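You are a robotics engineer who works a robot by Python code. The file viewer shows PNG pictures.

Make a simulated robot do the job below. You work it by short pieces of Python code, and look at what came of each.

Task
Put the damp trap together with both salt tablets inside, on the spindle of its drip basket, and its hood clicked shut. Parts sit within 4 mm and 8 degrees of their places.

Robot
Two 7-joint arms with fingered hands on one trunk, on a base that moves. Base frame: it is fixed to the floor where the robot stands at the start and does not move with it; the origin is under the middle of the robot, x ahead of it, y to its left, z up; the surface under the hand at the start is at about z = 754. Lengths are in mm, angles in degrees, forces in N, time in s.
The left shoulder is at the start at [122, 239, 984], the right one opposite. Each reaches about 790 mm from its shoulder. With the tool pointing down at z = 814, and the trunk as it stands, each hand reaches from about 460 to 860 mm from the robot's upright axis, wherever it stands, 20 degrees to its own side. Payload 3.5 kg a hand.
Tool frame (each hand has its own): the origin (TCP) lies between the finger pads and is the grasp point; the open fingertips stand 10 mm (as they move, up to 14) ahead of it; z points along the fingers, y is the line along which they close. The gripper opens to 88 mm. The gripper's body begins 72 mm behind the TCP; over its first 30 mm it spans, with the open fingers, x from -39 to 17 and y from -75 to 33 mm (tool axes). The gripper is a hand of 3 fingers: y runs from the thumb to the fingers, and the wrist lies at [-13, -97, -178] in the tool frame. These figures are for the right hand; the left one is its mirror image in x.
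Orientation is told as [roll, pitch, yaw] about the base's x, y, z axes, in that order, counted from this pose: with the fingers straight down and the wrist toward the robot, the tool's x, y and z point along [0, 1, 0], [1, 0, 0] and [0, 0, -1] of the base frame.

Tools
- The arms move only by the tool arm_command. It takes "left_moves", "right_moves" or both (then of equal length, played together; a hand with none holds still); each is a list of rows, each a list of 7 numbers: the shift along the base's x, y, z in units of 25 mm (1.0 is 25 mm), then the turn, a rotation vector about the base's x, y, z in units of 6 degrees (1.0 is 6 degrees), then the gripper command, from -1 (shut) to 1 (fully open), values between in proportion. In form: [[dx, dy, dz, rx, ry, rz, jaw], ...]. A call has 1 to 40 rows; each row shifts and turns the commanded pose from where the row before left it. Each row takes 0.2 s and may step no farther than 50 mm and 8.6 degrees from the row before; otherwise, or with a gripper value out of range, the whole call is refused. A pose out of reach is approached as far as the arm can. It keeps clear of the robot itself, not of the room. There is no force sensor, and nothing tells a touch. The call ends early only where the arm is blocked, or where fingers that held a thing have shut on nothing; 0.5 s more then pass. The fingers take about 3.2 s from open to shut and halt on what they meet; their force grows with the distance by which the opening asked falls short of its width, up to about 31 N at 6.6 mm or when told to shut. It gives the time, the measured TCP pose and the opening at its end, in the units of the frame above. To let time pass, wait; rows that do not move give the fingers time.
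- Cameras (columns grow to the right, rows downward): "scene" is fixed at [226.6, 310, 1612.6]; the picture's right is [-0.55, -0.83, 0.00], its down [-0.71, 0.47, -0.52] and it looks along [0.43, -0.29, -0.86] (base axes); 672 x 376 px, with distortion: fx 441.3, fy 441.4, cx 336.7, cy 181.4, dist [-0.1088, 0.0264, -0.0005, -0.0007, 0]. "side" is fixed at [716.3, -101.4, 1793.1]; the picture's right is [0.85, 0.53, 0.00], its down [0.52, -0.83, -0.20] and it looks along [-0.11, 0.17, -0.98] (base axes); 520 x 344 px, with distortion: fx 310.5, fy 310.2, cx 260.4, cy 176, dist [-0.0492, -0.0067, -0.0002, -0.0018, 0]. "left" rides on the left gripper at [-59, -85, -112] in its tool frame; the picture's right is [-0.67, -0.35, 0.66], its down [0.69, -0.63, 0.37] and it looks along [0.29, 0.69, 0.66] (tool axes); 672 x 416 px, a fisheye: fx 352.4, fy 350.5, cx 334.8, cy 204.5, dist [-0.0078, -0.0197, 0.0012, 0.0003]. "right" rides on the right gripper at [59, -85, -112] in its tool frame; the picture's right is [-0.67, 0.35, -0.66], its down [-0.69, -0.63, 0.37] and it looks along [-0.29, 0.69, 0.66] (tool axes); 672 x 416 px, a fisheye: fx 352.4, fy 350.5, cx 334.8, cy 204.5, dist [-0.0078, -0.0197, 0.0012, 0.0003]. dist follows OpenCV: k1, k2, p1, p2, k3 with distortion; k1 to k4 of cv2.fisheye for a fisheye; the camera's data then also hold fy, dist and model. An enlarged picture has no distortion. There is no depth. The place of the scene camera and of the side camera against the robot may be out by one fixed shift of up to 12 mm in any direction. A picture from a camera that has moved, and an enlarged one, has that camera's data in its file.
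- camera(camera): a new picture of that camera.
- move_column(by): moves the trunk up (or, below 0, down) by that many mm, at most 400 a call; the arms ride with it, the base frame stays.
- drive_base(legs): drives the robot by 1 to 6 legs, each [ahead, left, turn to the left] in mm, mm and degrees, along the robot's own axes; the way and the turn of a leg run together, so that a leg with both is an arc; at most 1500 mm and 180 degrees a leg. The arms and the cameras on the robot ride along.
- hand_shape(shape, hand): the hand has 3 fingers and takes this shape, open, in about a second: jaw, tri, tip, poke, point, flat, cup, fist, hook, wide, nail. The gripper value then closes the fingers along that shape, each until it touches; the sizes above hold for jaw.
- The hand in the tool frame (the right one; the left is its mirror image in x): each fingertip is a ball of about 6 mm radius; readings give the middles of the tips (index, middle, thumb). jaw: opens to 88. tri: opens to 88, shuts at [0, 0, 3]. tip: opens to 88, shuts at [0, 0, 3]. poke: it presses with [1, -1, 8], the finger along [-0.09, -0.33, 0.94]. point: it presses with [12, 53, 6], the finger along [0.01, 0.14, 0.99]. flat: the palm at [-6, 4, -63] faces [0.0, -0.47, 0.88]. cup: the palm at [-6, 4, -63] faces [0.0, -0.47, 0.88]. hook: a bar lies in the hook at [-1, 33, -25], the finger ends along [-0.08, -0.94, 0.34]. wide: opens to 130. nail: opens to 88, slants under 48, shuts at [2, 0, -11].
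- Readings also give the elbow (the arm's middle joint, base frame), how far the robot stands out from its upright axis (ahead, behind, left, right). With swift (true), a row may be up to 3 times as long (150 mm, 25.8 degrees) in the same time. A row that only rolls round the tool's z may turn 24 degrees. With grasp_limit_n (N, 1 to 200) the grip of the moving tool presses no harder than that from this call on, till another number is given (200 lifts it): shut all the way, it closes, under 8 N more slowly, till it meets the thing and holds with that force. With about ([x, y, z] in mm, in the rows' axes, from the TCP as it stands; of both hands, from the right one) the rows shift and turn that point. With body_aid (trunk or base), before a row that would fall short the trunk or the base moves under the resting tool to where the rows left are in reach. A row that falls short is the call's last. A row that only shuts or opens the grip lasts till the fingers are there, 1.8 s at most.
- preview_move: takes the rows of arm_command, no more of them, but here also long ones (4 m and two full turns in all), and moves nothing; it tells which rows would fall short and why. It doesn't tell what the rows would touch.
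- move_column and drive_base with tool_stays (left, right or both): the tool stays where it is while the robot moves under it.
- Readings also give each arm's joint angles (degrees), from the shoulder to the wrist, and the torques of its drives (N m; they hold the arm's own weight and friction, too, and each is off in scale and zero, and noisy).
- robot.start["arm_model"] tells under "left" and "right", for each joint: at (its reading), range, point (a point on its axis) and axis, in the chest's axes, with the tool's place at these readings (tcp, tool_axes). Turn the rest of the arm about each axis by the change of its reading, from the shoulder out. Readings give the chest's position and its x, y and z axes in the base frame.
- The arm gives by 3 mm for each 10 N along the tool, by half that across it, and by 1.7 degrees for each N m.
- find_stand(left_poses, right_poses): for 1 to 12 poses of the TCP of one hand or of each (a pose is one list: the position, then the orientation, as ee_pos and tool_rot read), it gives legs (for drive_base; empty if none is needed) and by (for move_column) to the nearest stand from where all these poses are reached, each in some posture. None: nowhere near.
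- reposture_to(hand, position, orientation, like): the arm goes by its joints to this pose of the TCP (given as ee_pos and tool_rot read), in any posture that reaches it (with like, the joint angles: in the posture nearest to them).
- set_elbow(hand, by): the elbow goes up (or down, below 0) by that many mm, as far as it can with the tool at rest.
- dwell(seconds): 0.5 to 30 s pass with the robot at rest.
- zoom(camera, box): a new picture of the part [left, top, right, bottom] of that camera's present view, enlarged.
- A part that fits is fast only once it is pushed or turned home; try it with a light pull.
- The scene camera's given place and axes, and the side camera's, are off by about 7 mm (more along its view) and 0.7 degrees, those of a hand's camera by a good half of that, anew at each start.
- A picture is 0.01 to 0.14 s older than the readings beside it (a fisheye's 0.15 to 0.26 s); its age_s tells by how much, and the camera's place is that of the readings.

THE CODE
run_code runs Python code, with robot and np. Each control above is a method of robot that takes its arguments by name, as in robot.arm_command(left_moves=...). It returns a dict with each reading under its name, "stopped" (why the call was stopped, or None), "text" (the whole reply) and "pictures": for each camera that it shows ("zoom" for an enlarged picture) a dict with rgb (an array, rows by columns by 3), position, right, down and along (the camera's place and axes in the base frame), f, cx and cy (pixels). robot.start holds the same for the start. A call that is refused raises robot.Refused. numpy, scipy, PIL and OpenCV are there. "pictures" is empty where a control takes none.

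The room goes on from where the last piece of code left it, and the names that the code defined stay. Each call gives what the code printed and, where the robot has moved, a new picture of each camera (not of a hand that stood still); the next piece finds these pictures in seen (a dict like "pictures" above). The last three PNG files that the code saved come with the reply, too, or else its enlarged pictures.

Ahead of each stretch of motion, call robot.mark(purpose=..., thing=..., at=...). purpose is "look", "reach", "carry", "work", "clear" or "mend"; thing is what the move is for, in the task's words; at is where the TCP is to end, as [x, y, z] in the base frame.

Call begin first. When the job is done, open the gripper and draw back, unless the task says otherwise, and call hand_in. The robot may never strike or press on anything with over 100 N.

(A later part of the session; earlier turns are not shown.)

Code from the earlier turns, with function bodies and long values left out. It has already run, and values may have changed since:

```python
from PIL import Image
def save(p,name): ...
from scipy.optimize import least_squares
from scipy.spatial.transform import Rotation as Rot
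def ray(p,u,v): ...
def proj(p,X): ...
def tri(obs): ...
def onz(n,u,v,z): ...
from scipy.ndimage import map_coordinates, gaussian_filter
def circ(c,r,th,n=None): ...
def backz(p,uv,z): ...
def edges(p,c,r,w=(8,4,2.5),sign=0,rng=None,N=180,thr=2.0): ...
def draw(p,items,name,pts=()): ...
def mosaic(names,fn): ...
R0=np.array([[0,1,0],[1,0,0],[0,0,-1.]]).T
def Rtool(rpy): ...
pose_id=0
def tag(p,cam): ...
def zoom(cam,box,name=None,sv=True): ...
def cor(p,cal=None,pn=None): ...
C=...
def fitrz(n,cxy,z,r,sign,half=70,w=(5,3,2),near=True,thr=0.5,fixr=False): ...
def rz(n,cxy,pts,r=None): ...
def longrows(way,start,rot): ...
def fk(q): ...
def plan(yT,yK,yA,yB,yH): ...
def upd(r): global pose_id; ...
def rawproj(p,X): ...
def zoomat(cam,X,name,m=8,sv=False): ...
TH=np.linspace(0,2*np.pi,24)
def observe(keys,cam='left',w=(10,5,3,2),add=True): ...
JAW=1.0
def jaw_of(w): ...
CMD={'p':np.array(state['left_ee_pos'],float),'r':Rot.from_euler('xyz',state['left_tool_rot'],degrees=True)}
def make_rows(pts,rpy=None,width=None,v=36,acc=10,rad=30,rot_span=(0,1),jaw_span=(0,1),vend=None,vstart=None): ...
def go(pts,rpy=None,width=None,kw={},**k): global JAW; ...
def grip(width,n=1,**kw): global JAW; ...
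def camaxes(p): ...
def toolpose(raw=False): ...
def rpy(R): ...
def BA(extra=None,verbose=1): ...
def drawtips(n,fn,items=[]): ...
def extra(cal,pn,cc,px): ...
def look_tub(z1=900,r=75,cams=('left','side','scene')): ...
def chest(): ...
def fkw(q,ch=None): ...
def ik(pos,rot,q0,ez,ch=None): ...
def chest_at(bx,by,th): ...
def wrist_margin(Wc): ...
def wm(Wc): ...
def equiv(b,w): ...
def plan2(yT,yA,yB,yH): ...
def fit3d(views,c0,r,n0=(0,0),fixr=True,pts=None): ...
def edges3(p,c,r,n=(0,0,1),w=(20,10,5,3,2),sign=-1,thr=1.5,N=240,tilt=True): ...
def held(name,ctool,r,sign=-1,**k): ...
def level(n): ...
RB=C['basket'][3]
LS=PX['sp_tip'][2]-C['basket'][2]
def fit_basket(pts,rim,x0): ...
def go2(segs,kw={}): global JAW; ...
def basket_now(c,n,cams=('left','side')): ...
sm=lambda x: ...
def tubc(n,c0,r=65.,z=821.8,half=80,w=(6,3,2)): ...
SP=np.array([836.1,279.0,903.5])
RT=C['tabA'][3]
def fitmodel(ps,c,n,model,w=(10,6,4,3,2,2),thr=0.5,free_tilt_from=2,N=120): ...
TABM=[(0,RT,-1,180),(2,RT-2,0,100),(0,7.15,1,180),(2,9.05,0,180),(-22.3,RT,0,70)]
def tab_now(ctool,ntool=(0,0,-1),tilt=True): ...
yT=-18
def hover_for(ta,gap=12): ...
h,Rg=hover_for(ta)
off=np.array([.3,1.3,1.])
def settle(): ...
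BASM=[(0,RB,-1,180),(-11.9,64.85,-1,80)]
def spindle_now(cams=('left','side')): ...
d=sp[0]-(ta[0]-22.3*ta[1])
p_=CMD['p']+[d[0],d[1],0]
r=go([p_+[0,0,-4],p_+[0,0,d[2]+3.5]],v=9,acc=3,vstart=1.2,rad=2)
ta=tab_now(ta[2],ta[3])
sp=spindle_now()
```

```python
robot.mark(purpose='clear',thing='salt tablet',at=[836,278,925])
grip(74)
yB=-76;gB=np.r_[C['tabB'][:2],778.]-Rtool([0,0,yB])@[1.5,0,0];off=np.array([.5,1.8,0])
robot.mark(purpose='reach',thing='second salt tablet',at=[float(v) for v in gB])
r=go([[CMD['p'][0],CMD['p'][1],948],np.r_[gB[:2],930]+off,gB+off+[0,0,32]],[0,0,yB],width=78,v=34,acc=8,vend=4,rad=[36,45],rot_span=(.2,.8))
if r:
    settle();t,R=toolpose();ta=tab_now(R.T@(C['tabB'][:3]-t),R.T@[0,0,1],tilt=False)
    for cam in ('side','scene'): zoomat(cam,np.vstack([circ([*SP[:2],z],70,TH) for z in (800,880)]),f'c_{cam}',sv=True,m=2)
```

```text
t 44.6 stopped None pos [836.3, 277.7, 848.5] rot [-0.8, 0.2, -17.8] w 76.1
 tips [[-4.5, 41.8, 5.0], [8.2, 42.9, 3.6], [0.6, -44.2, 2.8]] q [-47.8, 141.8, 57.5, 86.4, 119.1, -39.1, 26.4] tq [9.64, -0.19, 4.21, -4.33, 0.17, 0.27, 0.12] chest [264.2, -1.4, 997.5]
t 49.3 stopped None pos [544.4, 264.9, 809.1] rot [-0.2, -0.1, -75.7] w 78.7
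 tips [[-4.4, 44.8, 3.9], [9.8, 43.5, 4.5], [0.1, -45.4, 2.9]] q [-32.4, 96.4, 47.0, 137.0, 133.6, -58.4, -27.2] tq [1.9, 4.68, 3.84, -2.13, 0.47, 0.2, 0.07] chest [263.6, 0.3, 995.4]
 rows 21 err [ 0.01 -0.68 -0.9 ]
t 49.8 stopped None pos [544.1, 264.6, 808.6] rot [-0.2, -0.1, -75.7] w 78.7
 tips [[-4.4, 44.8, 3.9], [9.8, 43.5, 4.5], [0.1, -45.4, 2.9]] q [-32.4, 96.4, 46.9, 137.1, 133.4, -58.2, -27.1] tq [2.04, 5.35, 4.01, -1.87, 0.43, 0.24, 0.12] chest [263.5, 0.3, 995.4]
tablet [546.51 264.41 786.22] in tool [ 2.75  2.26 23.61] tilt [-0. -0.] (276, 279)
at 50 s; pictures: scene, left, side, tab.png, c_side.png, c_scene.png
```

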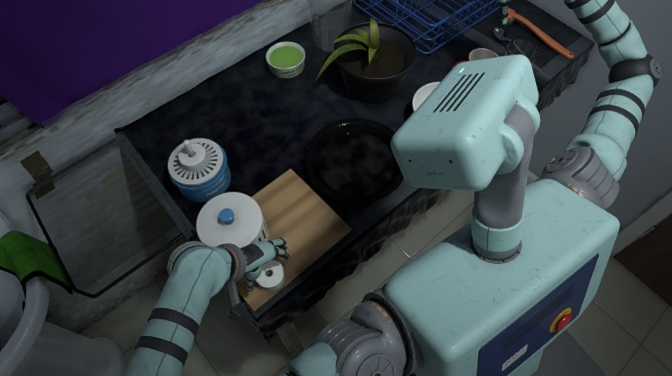

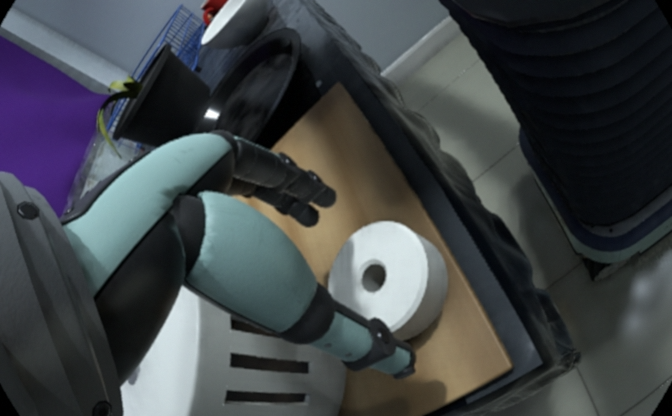

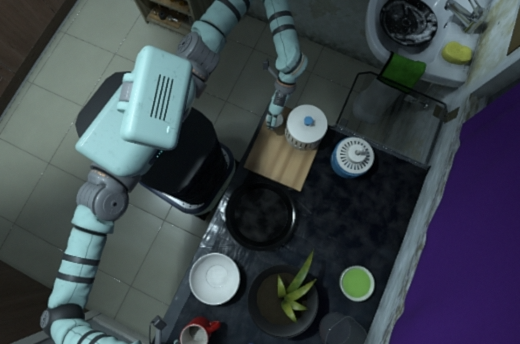

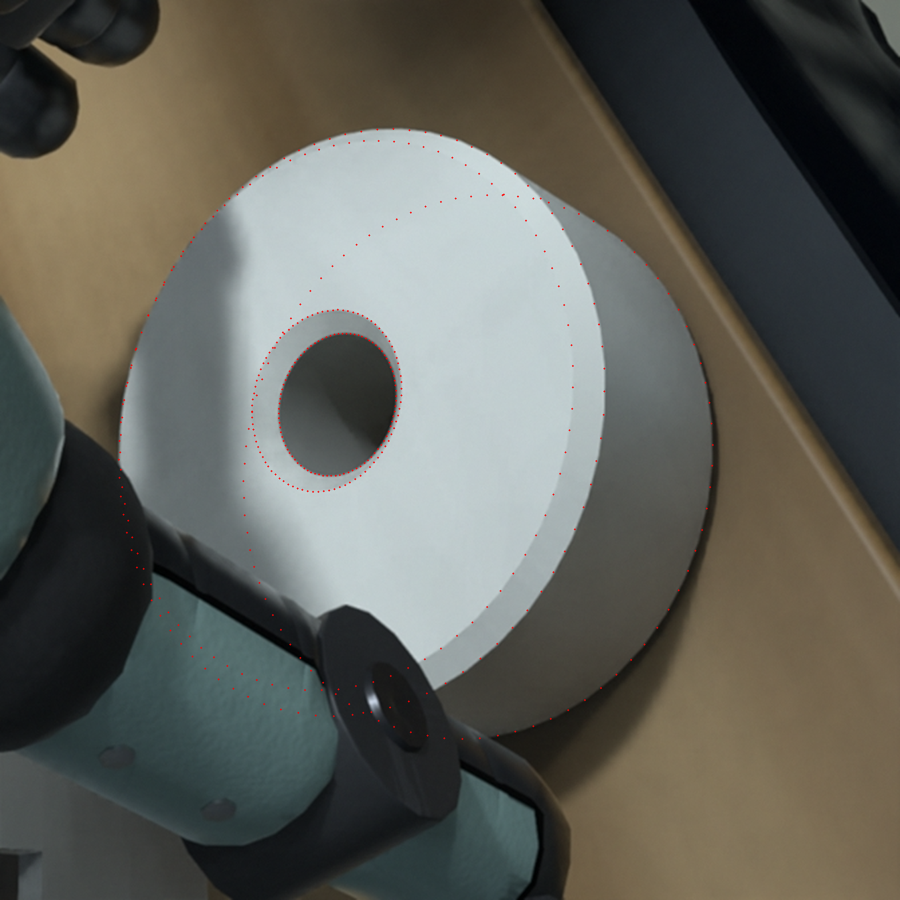

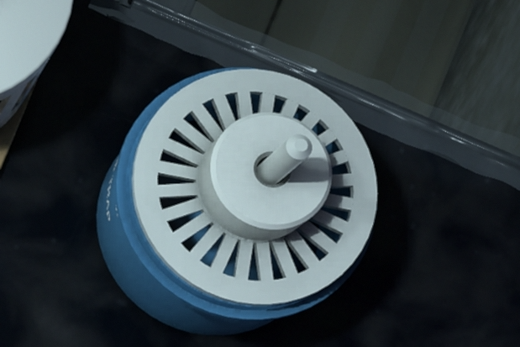

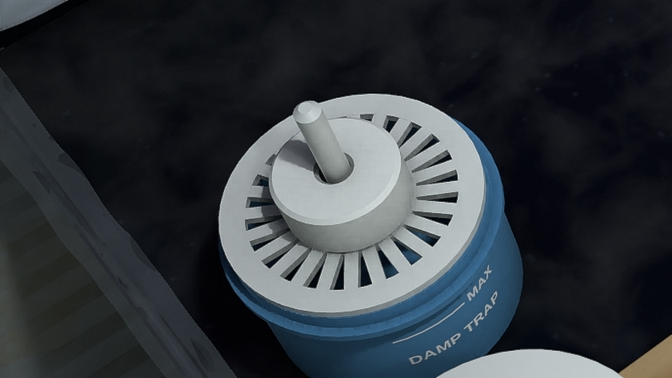

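```python
c,n,k,m=fitmodel([cor('c_side'),cor('c_scene')],SP-[0,0,LS],[0,0,1],BASM,w=(6,4,3,2,2));print('plate',c,np.degrees(n[:2]),k,m);SP=c+[0,0,LS]
print('tablet 1',fitmodel([cor('c_side'),cor('c_scene')],c+[0,0,24],[0,0,1],TABM[:2],w=(6,4,3,2,2)))
t,R=toolpose();d=R@(ta[2]-[1.5,-.5,-9]);print(d)
old=(dict(CMD),JAW);rows,p_,r1,j1,_=make_rows([CMD['p']+d],width=72,v=18,acc=7);CMD['p']=p_
rows+=make_rows([p_+[0,0,155],[760,279,940],[836.5,278.5,928]],[0,0,yT],v=30,acc=6,rad=[55,40],rot_span=(.3,.9),vend=4)[0];CMD.update(old[0])
pv=robot.preview_move(left_moves=rows)['text'];print(len(rows),pv)
if pv.startswith('every'):
    go([CMD['p']+d],width=72,v=18,acc=7)
    grip(0,grasp_limit_n=12)
    ta=tab_now([1.5,-1,-9])
```

```text
plate [835.77 279.57 833.78] [-0.03 -0.04] 247 325
tablet 1 (array([835.68, 280.38, 857.89]), array([0., 0., 1.]), 278, 317)
[  1.82  -2.46 -32.6 ]
26 every row is in reach
left fingertips at the last pose, as now bent (base frame): [[877.0, 259.0, 923.0], [881.0, 272.0, 923.0], [793.0, 291.0, 924.0]]
t 51.2 stopped None pos [546.9, 260.9, 776.1] rot [-0.2, -0.1, -75.7] w 70.5
 tips [[-5.1, 41.0, 2.4], [9.4, 41.8, 3.1], [-0.2, -42.5, 2.2]] q [-32.8, 100.6, 38.5, 136.3, 128.2, -48.4, -32.7] tq [2.25, 4.45, 3.67, -1.81, 0.43, 0.28, 0.07] chest [263.6, 0.3, 995.4]
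 rows 5 err [ 0.69 -2.22 -1.3 ]
t 52.7 stopped None pos [546.9, 261.0, 776.2] rot [-0.2, -0.2, -75.7] w 50.3
 tips [[-4.8, 30.1, 3.3], [8.4, 29.5, 3.1], [-1.0, -33.0, 3.6]] q [-32.8, 100.6, 38.5, 136.3, 128.3, -48.5, -32.7] tq [2.52, 4.98, 3.81, -1.44, 0.38, 0.26, 0.11] chest [263.6, 0.4, 995.4]
tablet [547.23 263.17 786.53] in tool [ 0.59 -1.22 -9.99] tilt [-0.03  0.21] (249, 262)
at 53 s; pictures: scene, left, side, tab.png
```

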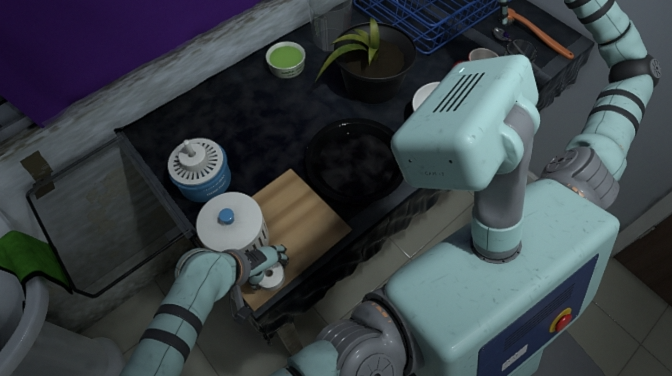

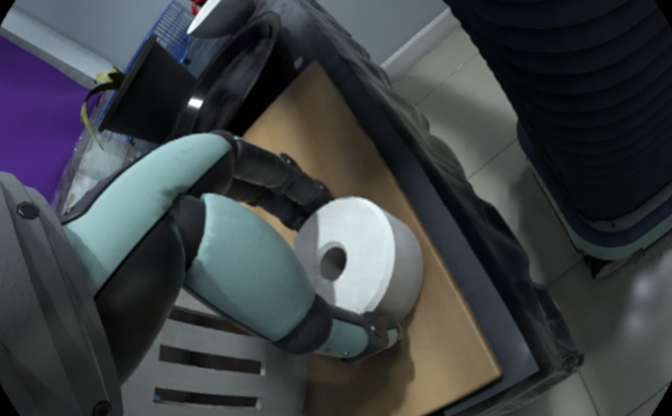

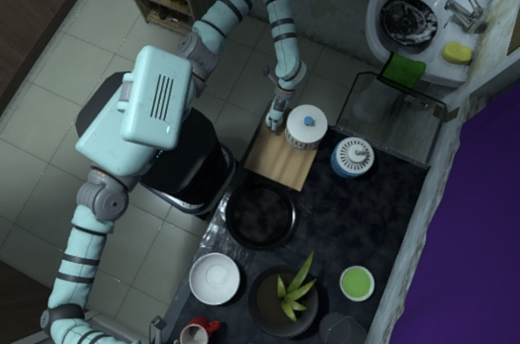

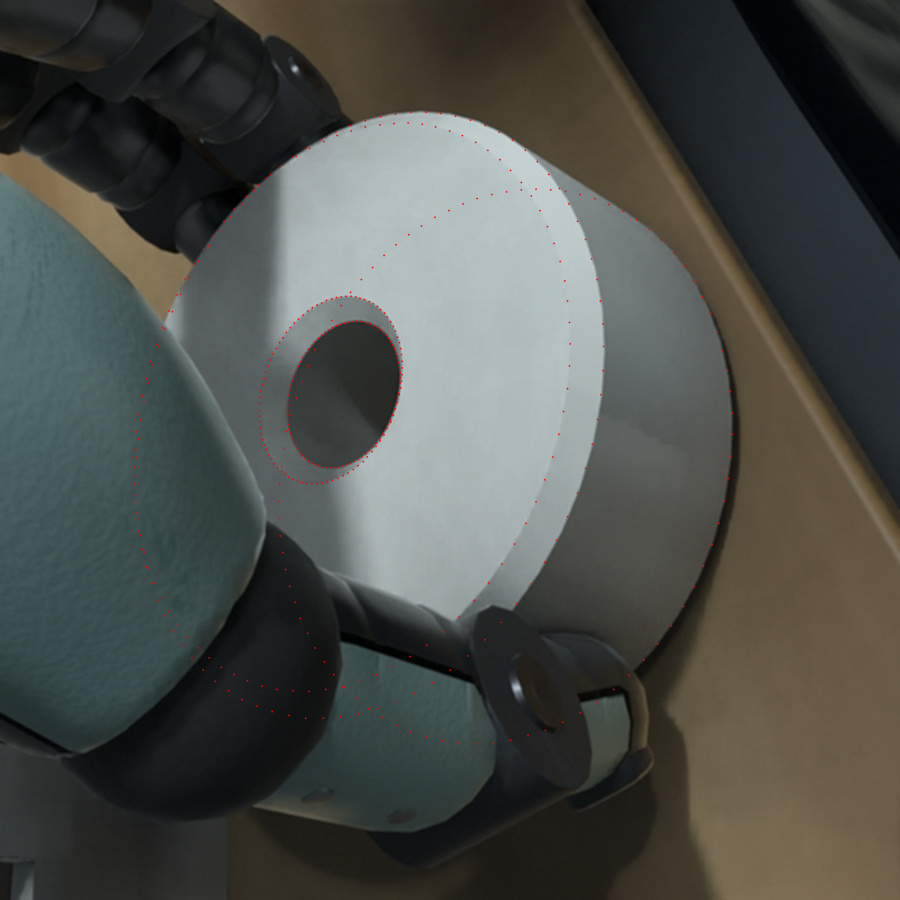

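```python
h,Rg=hover_for(ta);off=np.array([-.8,1.2,1.])
robot.mark(purpose='carry',thing='second salt tablet',at=[float(h[0]),float(h[1]),875.])
r=go([CMD['p']+[-3,0,155],[760,277,938],h+off],Rg,v=28,acc=6,rad=[50,40],rot_span=(.3,.9),vend=4)
if r:
    settle();ta=tab_now(ta[2],ta[3]);sp=spindle_now()
```

```text
t 57.4 stopped None pos [837.4, 279.0, 928.9] rot [-0.2, -0.1, -17.9] w 49.9
 tips [[-4.8, 30.1, 3.3], [9.9, 30.6, 3.2], [-0.4, -32.8, 1.9]] q [-34.9, 141.5, 53.2, 83.4, 131.6, -49.7, 23.1] tq [10.22, 1.1, 4.3, -4.76, 0.12, 0.42, 0.18] chest [264.5, -1.5, 996.0]
 rows 21 err [ 1.46 -0.8  -0.14]
t 57.9 stopped None pos [837.4, 279.0, 928.9] rot [-0.2, -0.1, -17.9] w 49.9
 tips [[-4.8, 30.1, 3.3], [9.9, 30.6, 3.2], [-0.4, -32.8, 1.9]] q [-34.9, 141.5, 53.2, 83.5, 131.5, -49.7, 23.1] tq [9.87, 1.2, 4.49, -4.95, 0.18, 0.37, 0.13] chest [264.5, -1.4, 996.0]
tablet [836.31 279.17 937.71] in tool [ 0.47 -0.92 -9.99] tilt [-0.09 -0.87] (244, 253)
left plate [835.64 277.88 833.4 ] 85 127
side plate [835.68 279.23 834.51] 94 152
at 58 s; pictures: scene, left, side, tab.png, f_left.png, f_side.png
```

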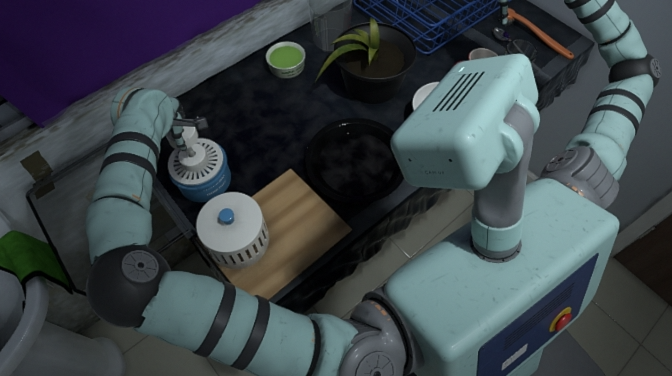

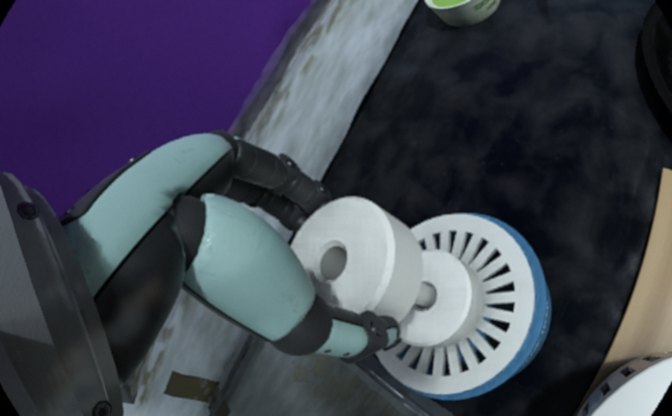

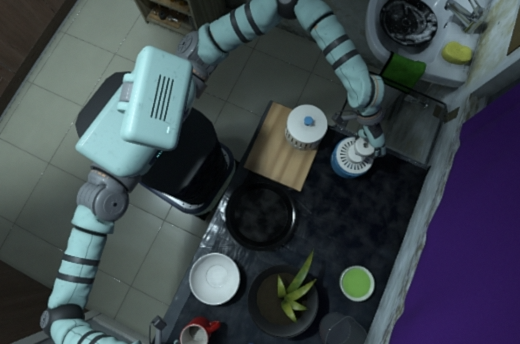

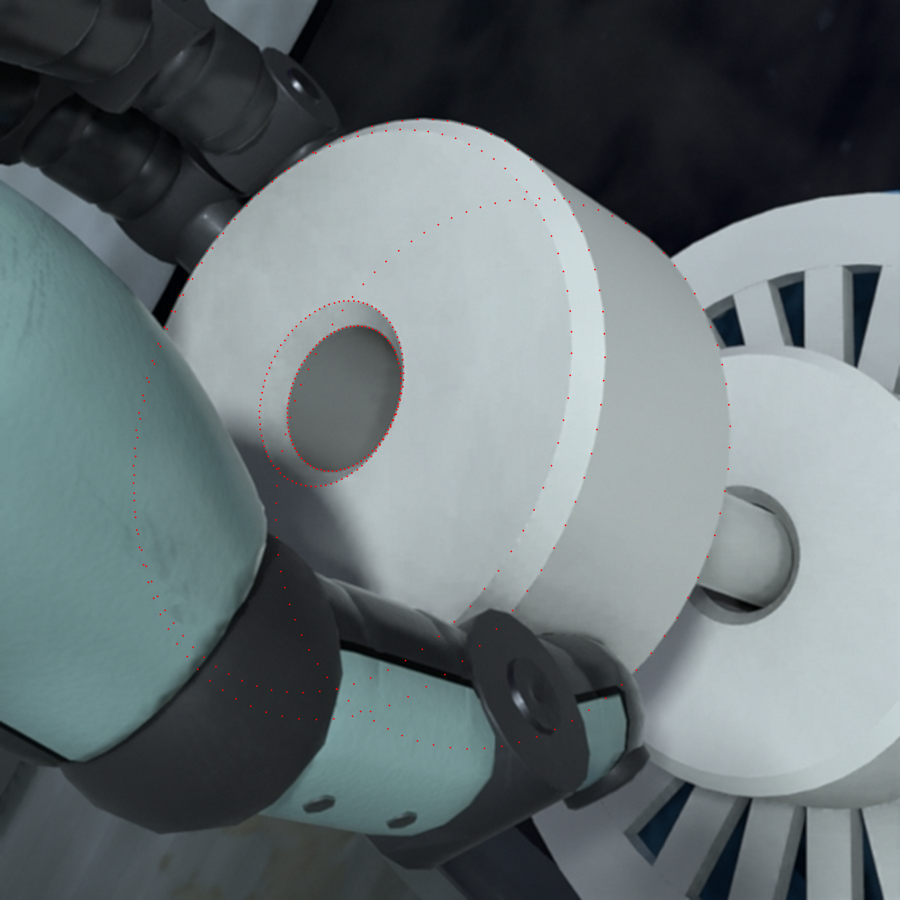

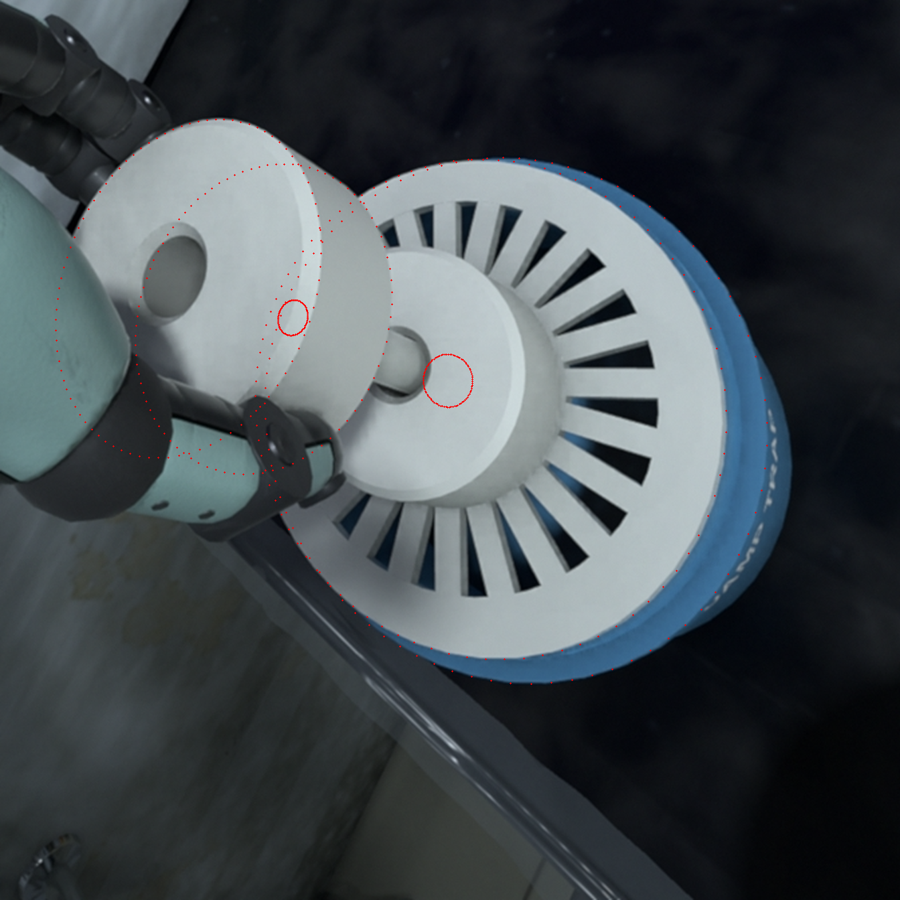

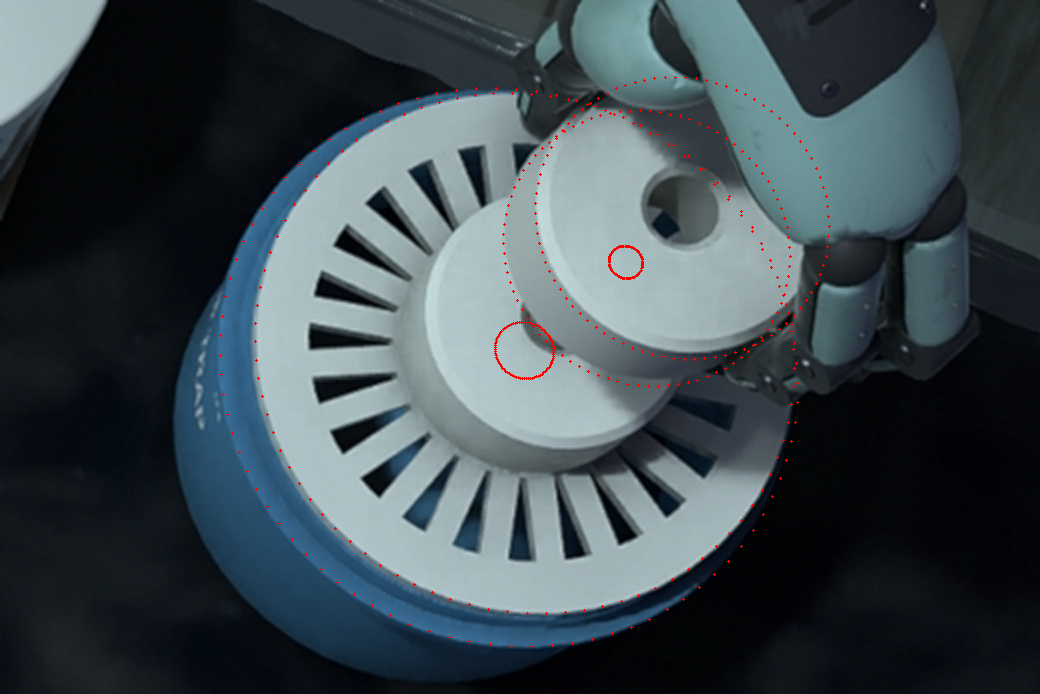

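```python
d=sp[0]+[0,0,26.2]-(ta[0]-24.2*ta[1]);print(d)
p_=CMD['p']+[d[0]-.2,d[1],0]
r=go([p_+[0,0,-4],p_+[0,0,d[2]+1]],level(ta[1])*CMD['r'],v=9,acc=3,vstart=1.2,rad=2,rot_span=(0,.3))
ta=tab_now(ta[2],ta[3]);sp=spindle_now(('left',))
```

```text
[ -0.71  -1.66 -53.91]
t 60.2 stopped None pos [834.6, 277.5, 875.4] rot [-1.3, -0.1, -18.2] w 49.5
 tips [[-4.8, 30.1, 3.3], [9.9, 30.6, 3.2], [-0.4, -32.8, 1.9]] q [-39.4, 141.8, 50.9, 87.0, 126.4, -40.0, 23.1] tq [9.87, 0.98, 4.42, -4.54, 0.31, 0.33, 0.13] chest [264.6, -1.3, 996.0]
 rows 11 err [-0.43 -0.64 -0.72]
tablet [832.9  277.38 885.07] in tool [  0.38  -0.93 -10.1 ] tilt [-0.11 -0.46] (213, 233)
left plate [834.13 277.98 831.11] 75 118
at 60 s; pictures: scene, left, side, tab.png, f_left.png
```

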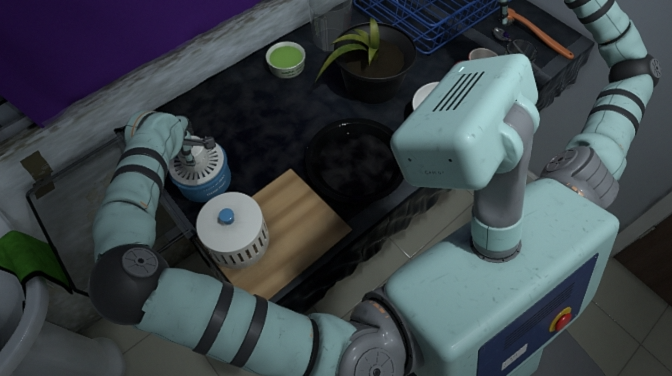

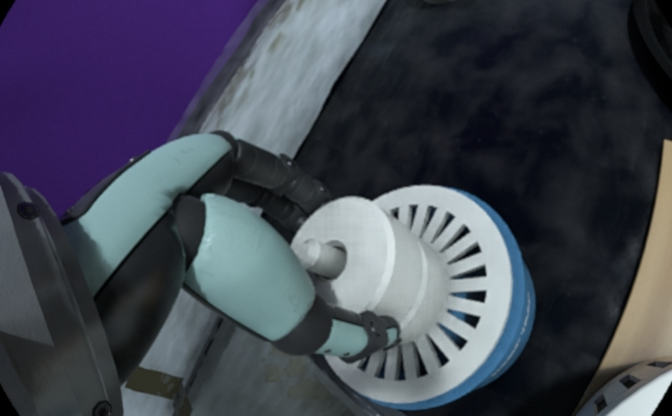

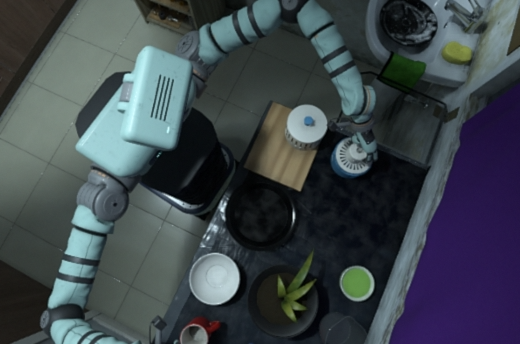

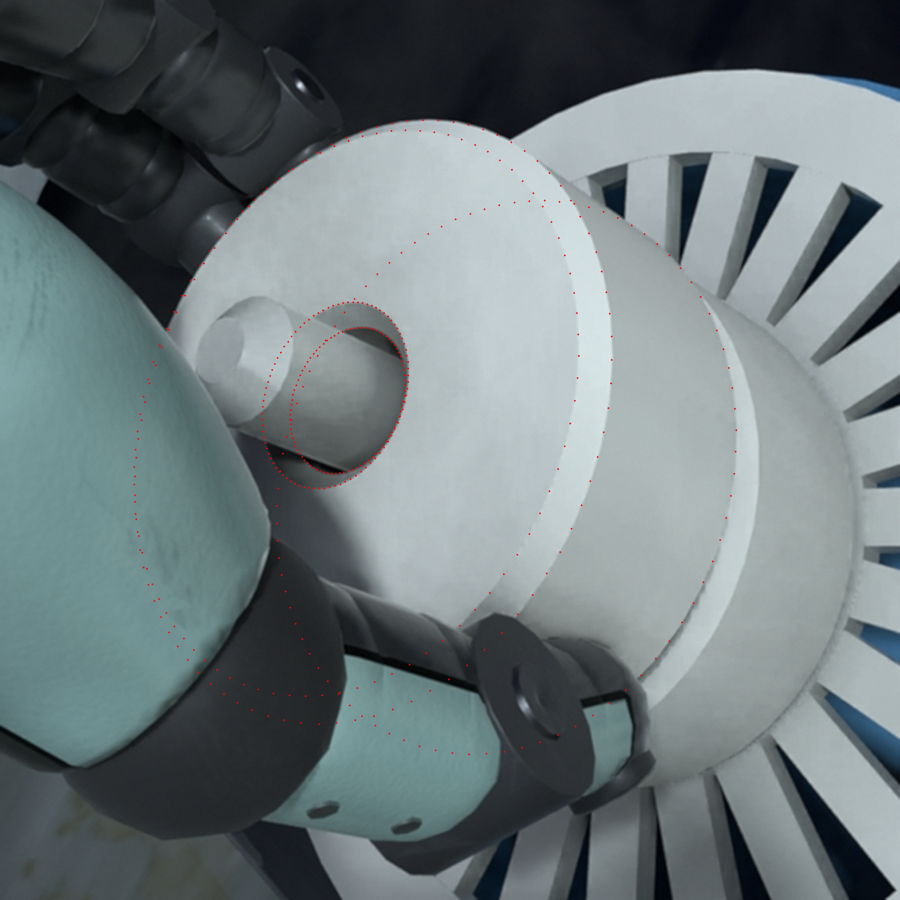

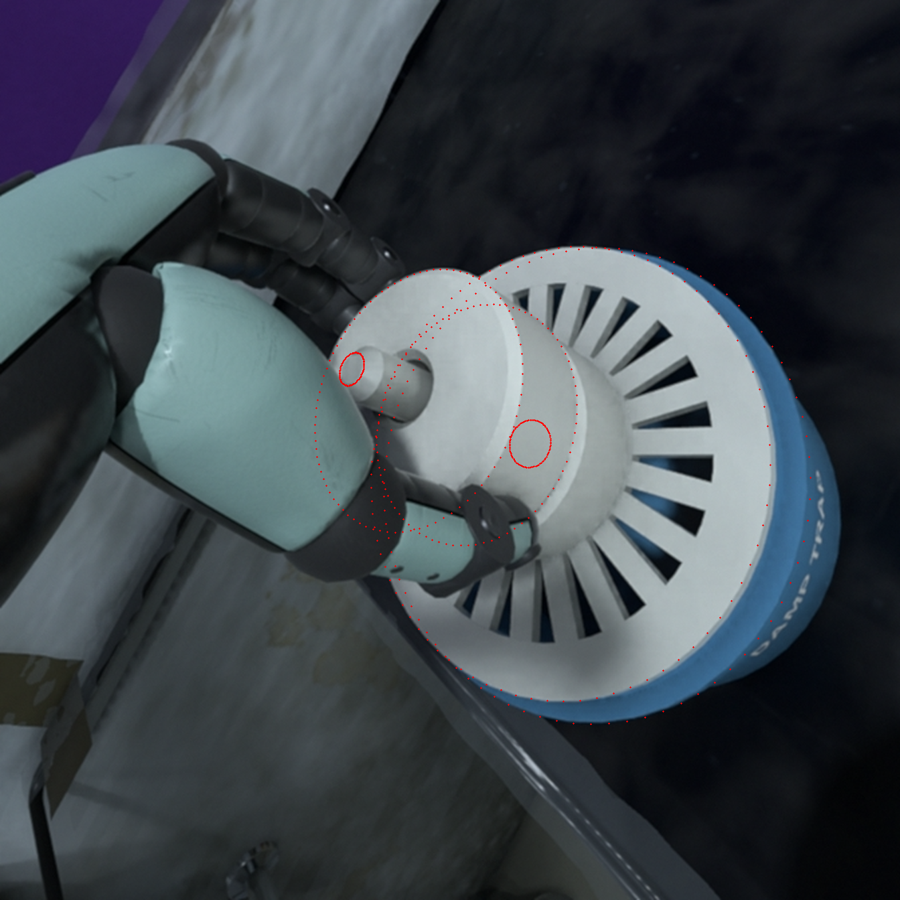

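```python
HC=np.array(C['hood'][:2])
print('stem foot',rz('l_knob',HC,[(312,440),(350,453),(390,439),(417,405),(426,370)]))
print('cap low',rz('l_knob',HC,[(245,408),(285,420),(330,406),(370,365),(389,315)]))
print('cap top',rz('l_knob',HC,[(220,340),(240,295),(280,260),(325,247),(218,360)]))
p=cor('l_hood');print('hood foot',[round(least_squares(lambda q:np.hypot(*(backz(p,np.array([e],float),q[0])[0,:2]-HC))-64.3,[763]).x[0],1) for e in [(250,520),(300,512),(360,485),(420,425)]])
robot.mark(purpose='clear',thing='second salt tablet',at=[835,278,930])
grip(72)
yH=-20;gH=np.r_[HC,868.]-Rtool([0,0,yH])@[1.5,0,0];off=np.array([.8,1.5,0])
robot.mark(purpose='reach',thing='hood',at=[float(v) for v in gH])
r=go([[CMD['p'][0],CMD['p'][1],946],np.r_[gH[:2],935]+off,gH+off+[0,0,30]],[0,0,yH],width=48,v=32,acc=8,vend=4,rad=[32,32],rot_span=(.2,.8),jaw_span=(.35,.85))
if r:
    settle();observe(['hood'],add=False)
    for cam in ('side','scene'): zoomat(cam,np.vstack([circ([*SP[:2],z],70,TH) for z in (800,880)]),f'c_{cam}',sv=True,m=2)
```

```text
stem foot (array([1157.41,  287.  ]), array([0., 0., 0., 0., 0.]))
cap low (array([876.32,  13.93]), array([ 0.04, -0.04,  0.25, -0.16, -0.1 ]))
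cap top (array([1157.41,  287.  ]), array([ 0., -0., -0.,  0.,  0.]))
hood foot [np.float64(763.2), np.float64(765.6), np.float64(764.7), np.float64(762.9)]
t 61.4 stopped None pos [835.3, 276.8, 874.7] rot [-1.2, -0.1, -18.2] w 72.1
 tips [[-5.1, 41.2, 2.4], [10.0, 41.9, 3.0], [-0.4, -43.2, 1.6]] q [-39.5, 141.8, 50.9, 87.0, 126.4, -39.8, 22.9] tq [9.45, 1.1, 4.04, -4.55, 0.18, 0.29, 0.13] chest [264.4, -1.4, 996.0]
t 64.8 stopped None pos [654.6, 280.1, 895.1] rot [-0.1, 0.1, -19.9] w 47.6
 tips [[-5.0, 29.8, 3.5], [9.0, 30.3, 2.5], [0.2, -30.9, 1.7]] q [-12.8, 107.3, 45.9, 131.0, 107.6, -66.0, 53.4] tq [4.28, 6.55, 4.42, -3.61, 0.05, 0.14, 0.13] chest [265.0, -2.0, 996.9]
 rows 15 err [ 1.24 -1.89 -2.9 ]
t 65.3 stopped None pos [654.7, 280.1, 895.4] rot [-0.1, 0.1, -19.9] w 47.9
 tips [[-5.0, 29.8, 3.5], [9.0, 30.3, 2.5], [0.2, -30.9, 1.7]] q [-12.8, 107.3, 46.0, 131.0, 107.7, -66.1, 53.4] tq [4.21, 6.73, 4.22, -3.51, 0.02, 0.2, 0.11] chest [265.0, -2.0, 996.9]
hood seen at [655.76 281.3  853.85] 64.47 154 diff [ 2.69 -0.6 ] 0.42
at 65 s; pictures: scene, left, side, obs.png, c_side.png, c_scene.png
```

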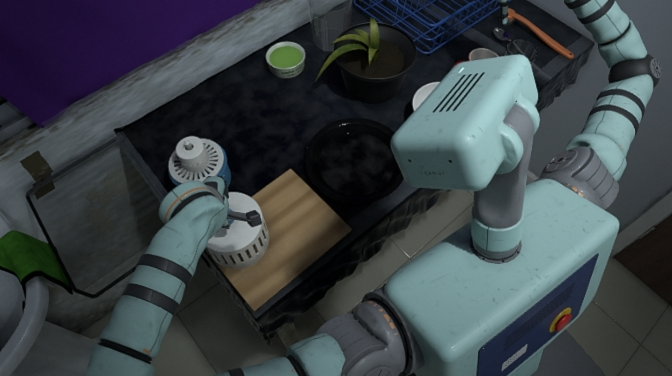

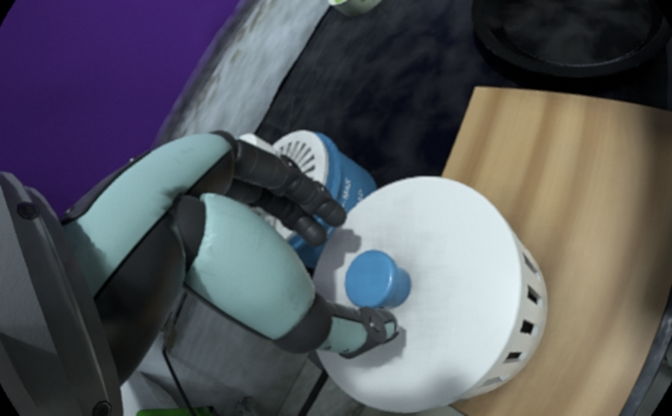

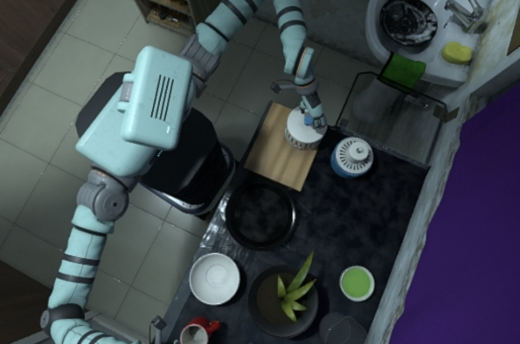

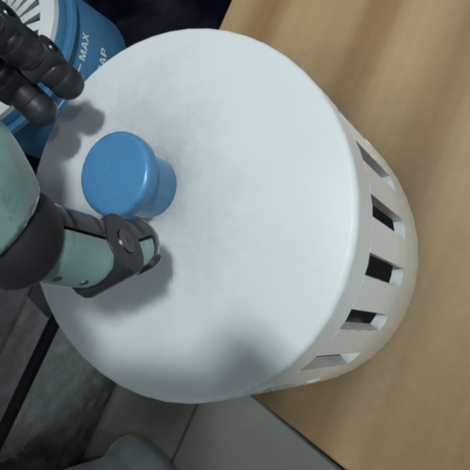

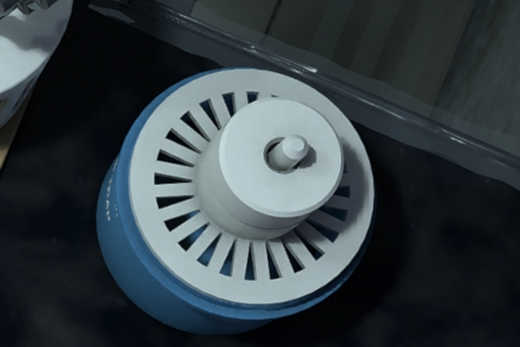

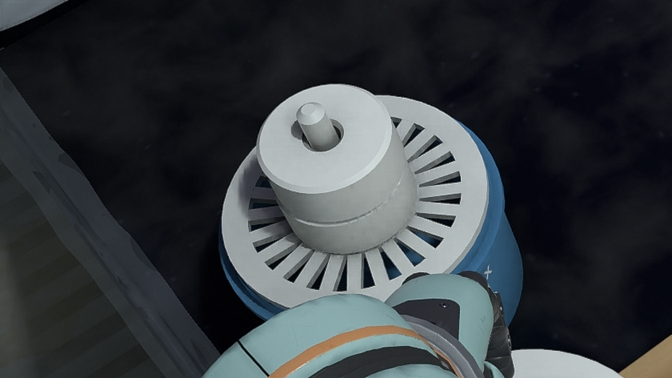

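```python
c,n,k,m=fitmodel([cor('c_side'),cor('c_scene')],SP-[0,0,LS],[0,0,1],BASM[:1],w=(6,4,3,2,2));print('plate',c,np.degrees(n[:2]),k,m);SP=c+[0,0,LS]
print('tub',tubc('c_side',c),tubc('c_scene',c))
print('tablet 2',fitmodel([cor('c_side'),cor('c_scene')],c+[0,0,50.3],[0,0,1],TABM[:2],w=(6,4,3,2,2)))
def rz(n,cxy,pts,z0,r0):
    p=cor(n);e=np.array(pts,float)
    f=least_squares(lambda q:(np.hypot(*(backz(p,e,q[0])[:,:2]-cxy).T)-q[1])*(p['position'][2]-z0)/(p['position'][2]-q[0]),[z0,r0]);return f.x,f.fun
print('stem foot',rz('l_knob',HC,[(312,440),(350,453),(390,439),(417,405),(426,370)],856,11))
print('cap top',rz('l_knob',HC,[(220,340),(240,295),(280,260),(325,247),(218,360)],880,13))
for nm in ('l_hood','left1_hood','sc_hood','sd_hood'):
    print(nm,'foot',fitrz(nm,HC,763.5,64.5,0,half=60,w=(4,3,2)),'stem',fitrz(nm,HC,855,11,1,half=75,w=(5,3,2)),'cap',fitrz(nm,HC,879,13.8,1,half=110,near=False,w=(4,3,2)),'far edge',fitrz(nm,HC,854,64,-1,half=100,near=False,w=(4,3,2)))
zoomat('left',np.vstack([circ([*HC,z],26,TH) for z in (855,880)]),'k_left',sv=True)
```

```text
plate [834.33 278.75 833.83] [-0.02 -0.03] 168 193
tub (array([835.23, 279.29]), np.float64(65.0), 174) (array([835.24, 279.04]), np.float64(65.1), 71)
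tablet 2 (array([833.21, 278.2 , 884.  ]), array([0.  , 0.01, 1.  ]), 294, 313)
stem foot (array([859.01,  10.78]), array([ 0.1 , -0.18,  0.3 , -0.13, -0.1 ]))
cap top (array([880.99,  13.3 ]), array([-0.14,  0.06,  0.01,  0.07,  0.01]))
l_hood foot (np.float64(762.44), np.float64(64.05), 94) stem (np.float64(852.41), np.float64(9.16), 65) cap (np.float64(880.5), np.float64(13.92), 96) far edge (np.float64(854.2), np.float64(63.86), 98)
left1_hood foot (np.float64(762.62), np.float64(64.12), 100) stem (np.float64(856.15), np.float64(11.79), 64) cap (np.float64(880.19), np.float64(13.95), 86) far edge (np.float64(854.05), np.float64(63.88), 99)
sc_hood foot (np.float64(761.99), np.float64(63.83), 74) stem (np.float64(860.21), np.float64(11.03), 88) cap (np.float64(880.65), np.float64(14.06), 78) far edge (np.float64(854.53), np.float64(63.88), 100)
sd_hood foot (np.float64(761.36), np.float64(63.98), 85) stem (np.float64(859.03), np.float64(10.78), 72) cap (np.float64(880.04), np.float64(14.03), 72) far edge (np.float64(853.55), np.float64(63.98), 99)
at 65 s; pictures: k_left.png
```

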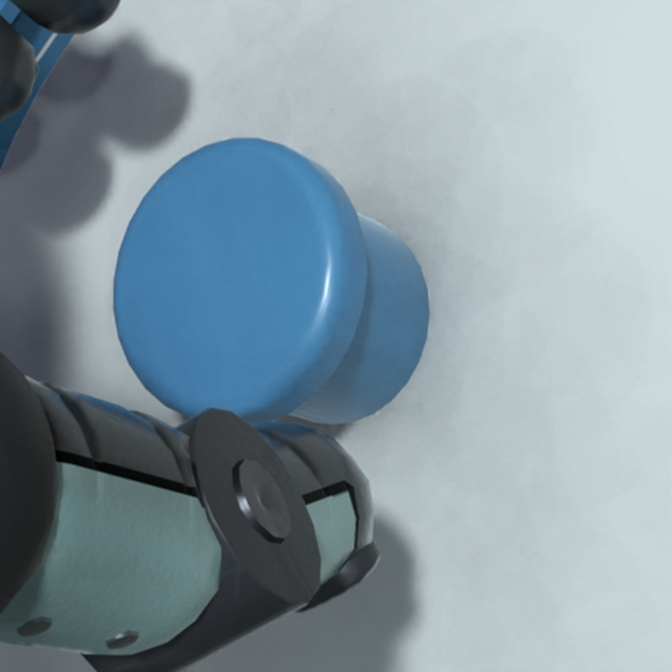

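```python
def fitmodel(ps,c,n,model,w=(10,6,4,3,2,2),thr=0.5,free_tilt_from=2,N=120):
    c=np.array(c,float);n=np.array(n,float)/n[2];G=[gaussian_filter(np.asarray(p['rgb'],float),(1,1,0)) for p in ps]
    for it,ww in enumerate(w):
        D=[];nu=n/np.linalg.norm(n)
        for j,(p,g) in enumerate(zip(ps,G)):
            H,W=g.shape[:2];a=np.arctan2(p['position'][1]-c[1],p['position'][0]-c[0])
            for h,r,sign,half in model:
                far=half<0;half=abs(half)
                if h<-80: half=min(half,np.degrees(np.arccos(min(1,r/np.linalg.norm((p['position']-c)[:2]))))-2)
                th=a+np.pi*far+np.radians(np.linspace(-half,half,int(N*half/180*(2 if h<-80 else 1 if r>15 else .5)),endpoint=False));cc=c+h*nu
                uv=proj(p,circ(cc,r,th,n));tt=proj(p,circ(cc,r,th+0.01,n))-uv;tt/=np.linalg.norm(tt,axis=1)[:,None]
                nn=np.stack([tt[:,1],-tt[:,0]],1);nn*=np.sign(((uv-proj(p,cc))*nn).sum(1))[:,None]
                s=np.arange(-ww,ww+.01,0.25);pts=uv[:,None,:]+s[None,:,None]*nn[:,None,:]
                gr=np.stack([np.gradient(map_coordinates(g[...,k],[pts[...,1],pts[...,0]],order=3,mode='nearest',prefilter=False),0.25,axis=1) for k in range(3)],-1)
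                sc=np.linalg.norm(gr,axis=-1)/1.7 if sign==0 else gr.mean(-1)*sign
                i=sc.argmax(1);e=pts[np.arange(len(th)),i];e=e[(sc.max(1)>thr)&(i>0)&(i<len(s)-1)&(e[:,0]>2)&(e[:,0]<W-3)&(e[:,1]>2)&(e[:,1]<H-3)]
                D.append((j,h,r,e,p['along']+np.outer((e[:,0]-p['cx'])/p['f'],p['right'])+np.outer((e[:,1]-p['cy'])/p['f'],p['down'])))
        def res(q):
            m=np.array([q[3],q[4],1.]);m/=np.linalg.norm(m);out=[]
            for j,h,r,e,d in D:
                o=ps[j]['position'];cc=q[:3]+h*m;out.append(np.linalg.norm(o+d*(((cc-o)@m)/(d@m))[:,None]-cc,axis=1)-r)
            return np.concatenate(out)
        fs=.4 if it<2 else .15
        if it>=free_tilt_from: f=least_squares(res,[*c,*n[:2]],loss='cauchy',f_scale=fs,x_scale=[1,1,1,.02,.02]);n=np.r_[f.x[3:],1]
        else: f=least_squares(lambda q:res(np.r_[q,n[:2]]),c,loss='cauchy',f_scale=fs)
        c=f.x[:3]
    return c,n/np.linalg.norm(n),int((abs(f.fun)<.25).sum()),len(f.fun)
HH=91.7
HOODM=[(0,63.9,-1,-105),(-HH,64.05,0,80),(26.3,14,1,-100),(22.3,14,0,70),(5,10.9,1,75)]
def hood_now(ctool,ntool,tilt=True,cams=('left',)):
    t,R=toolpose();c0=t+R@np.array(ctool,float);n0=R@np.array(ntool,float);out=[]
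    for cam in cams:
        nm=f'h{pose_id}_{cam}';zoomat(cam,np.vstack([circ(c0+[0,0,z],70,TH) for z in (0,-125)]+[c0+[0,0,30]]),nm,m=2);p=cor(nm);best=None
        for dx,dy in ((0,0),(.025,0),(-.025,0),(0,.025),(0,-.025)):
            if not tilt and (dx or dy): continue
            n1=n0+[dx,dy,0];o=fitmodel([p],c0+14*(n0-n1),n1,HOODM,w=(12,8,5,4,3,2,2),free_tilt_from=1 if tilt else 99)
            if best is None or o[2]>best[2]: best=o
        c,n=best[:2];print(cam,'hood',c,'in tool',R.T@(c-t),'tilt',np.degrees(n[:2]),'foot',c-HH*n,best[2:])
        im=draw(p,[(c+h*n,r,n) for h,r,_,_ in HOODM],f'h_{cam}.png');out.append((c,n,R.T@(c-t),R.T@n));c0,n0=out[0][:2]
        if cam=='left':Image.fromarray(im).resize((1000,1000)).save('h_left.png')
    return out
t,R=toolpose();ho=hood_now(R.T@([655.5,281.3,854.5]-t),R.T@[0,0,1])[0]
```

```text
left hood [655.26 281.2  854.99] in tool [ 1.74 -1.17 41.84] tilt [0.07 0.15] foot [655.15 280.96 763.29] (187, 193)
at 65 s; pictures: h_left.png
```

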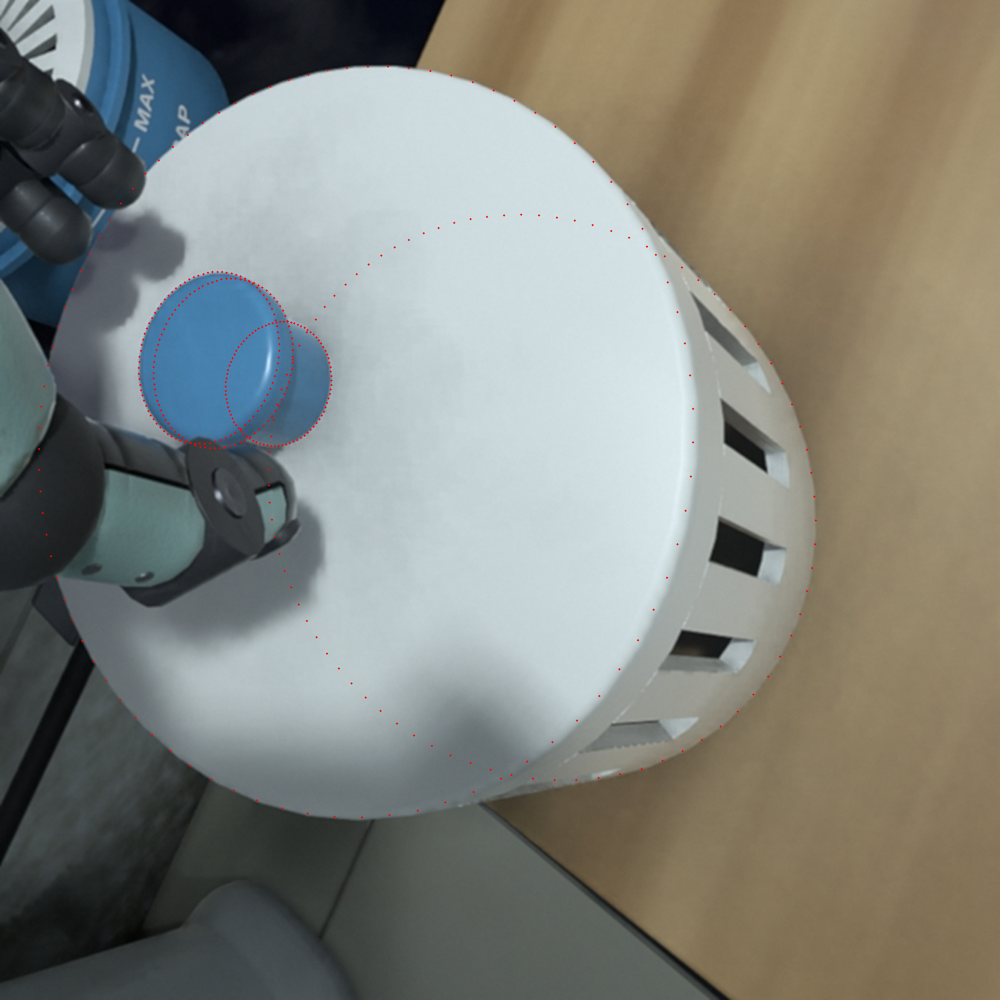

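```python
t,R=toolpose();d=R@(ho[2]-[1.3,-.3,16.5]);print(d)
go([CMD['p']+d],width=40,v=14,acc=5)
ho=hood_now([1.3,-.3,17],ho[3],tilt=False)[0]
if abs(ho[2][0]-1.3)<1.3 and abs(ho[2][1])<2.5:
    grip(0,grasp_limit_n=10)
    ho=hood_now([1.3,-.3,16.5],ho[3])[0]
```

```text
[ -0.65   0.59 -25.34]
t 66.6 stopped None pos [654.1, 281.2, 873.0] rot [-0.1, 0.1, -19.9] w 40.0
 tips [[-5.5, 26.4, 4.1], [9.4, 26.0, 3.9], [-0.6, -26.9, 2.3]] q [-14.7, 107.0, 42.8, 132.5, 101.8, -61.7, 53.9] tq [4.03, 6.15, 4.2, -3.32, 0.06, 0.2, 0.12] chest [265.0, -1.9, 996.9]
 rows 5 err [ 1.39 -1.38  0.34]
left hood [654.47 282.42 851.54] in tool [ 1.    0.3  19.44] tilt [ 0.09 -0.  ] foot [654.33 282.43 759.84] (150, 158)
t 68.2 stopped None pos [654.3, 281.2, 873.5] rot [-0.1, 0.0, -19.9] w 12.5
 tips [[-6.3, 11.4, 3.9], [8.6, 10.5, 3.3], [-0.4, -17.3, 2.5]] q [-14.7, 107.0, 42.8, 132.5, 101.7, -61.7, 53.9] tq [3.77, 6.11, 3.96, -2.97, 0.04, 0.19, 0.13] chest [264.9, -2.0, 996.9]
left hood [651.58 283.45 853.53] in tool [ 0.91 -3.   17.93] tilt [ 0.17 -0.06] foot [651.3  283.55 761.83] (138, 150)
at 68 s; pictures: scene, left, side, h_left.png
```

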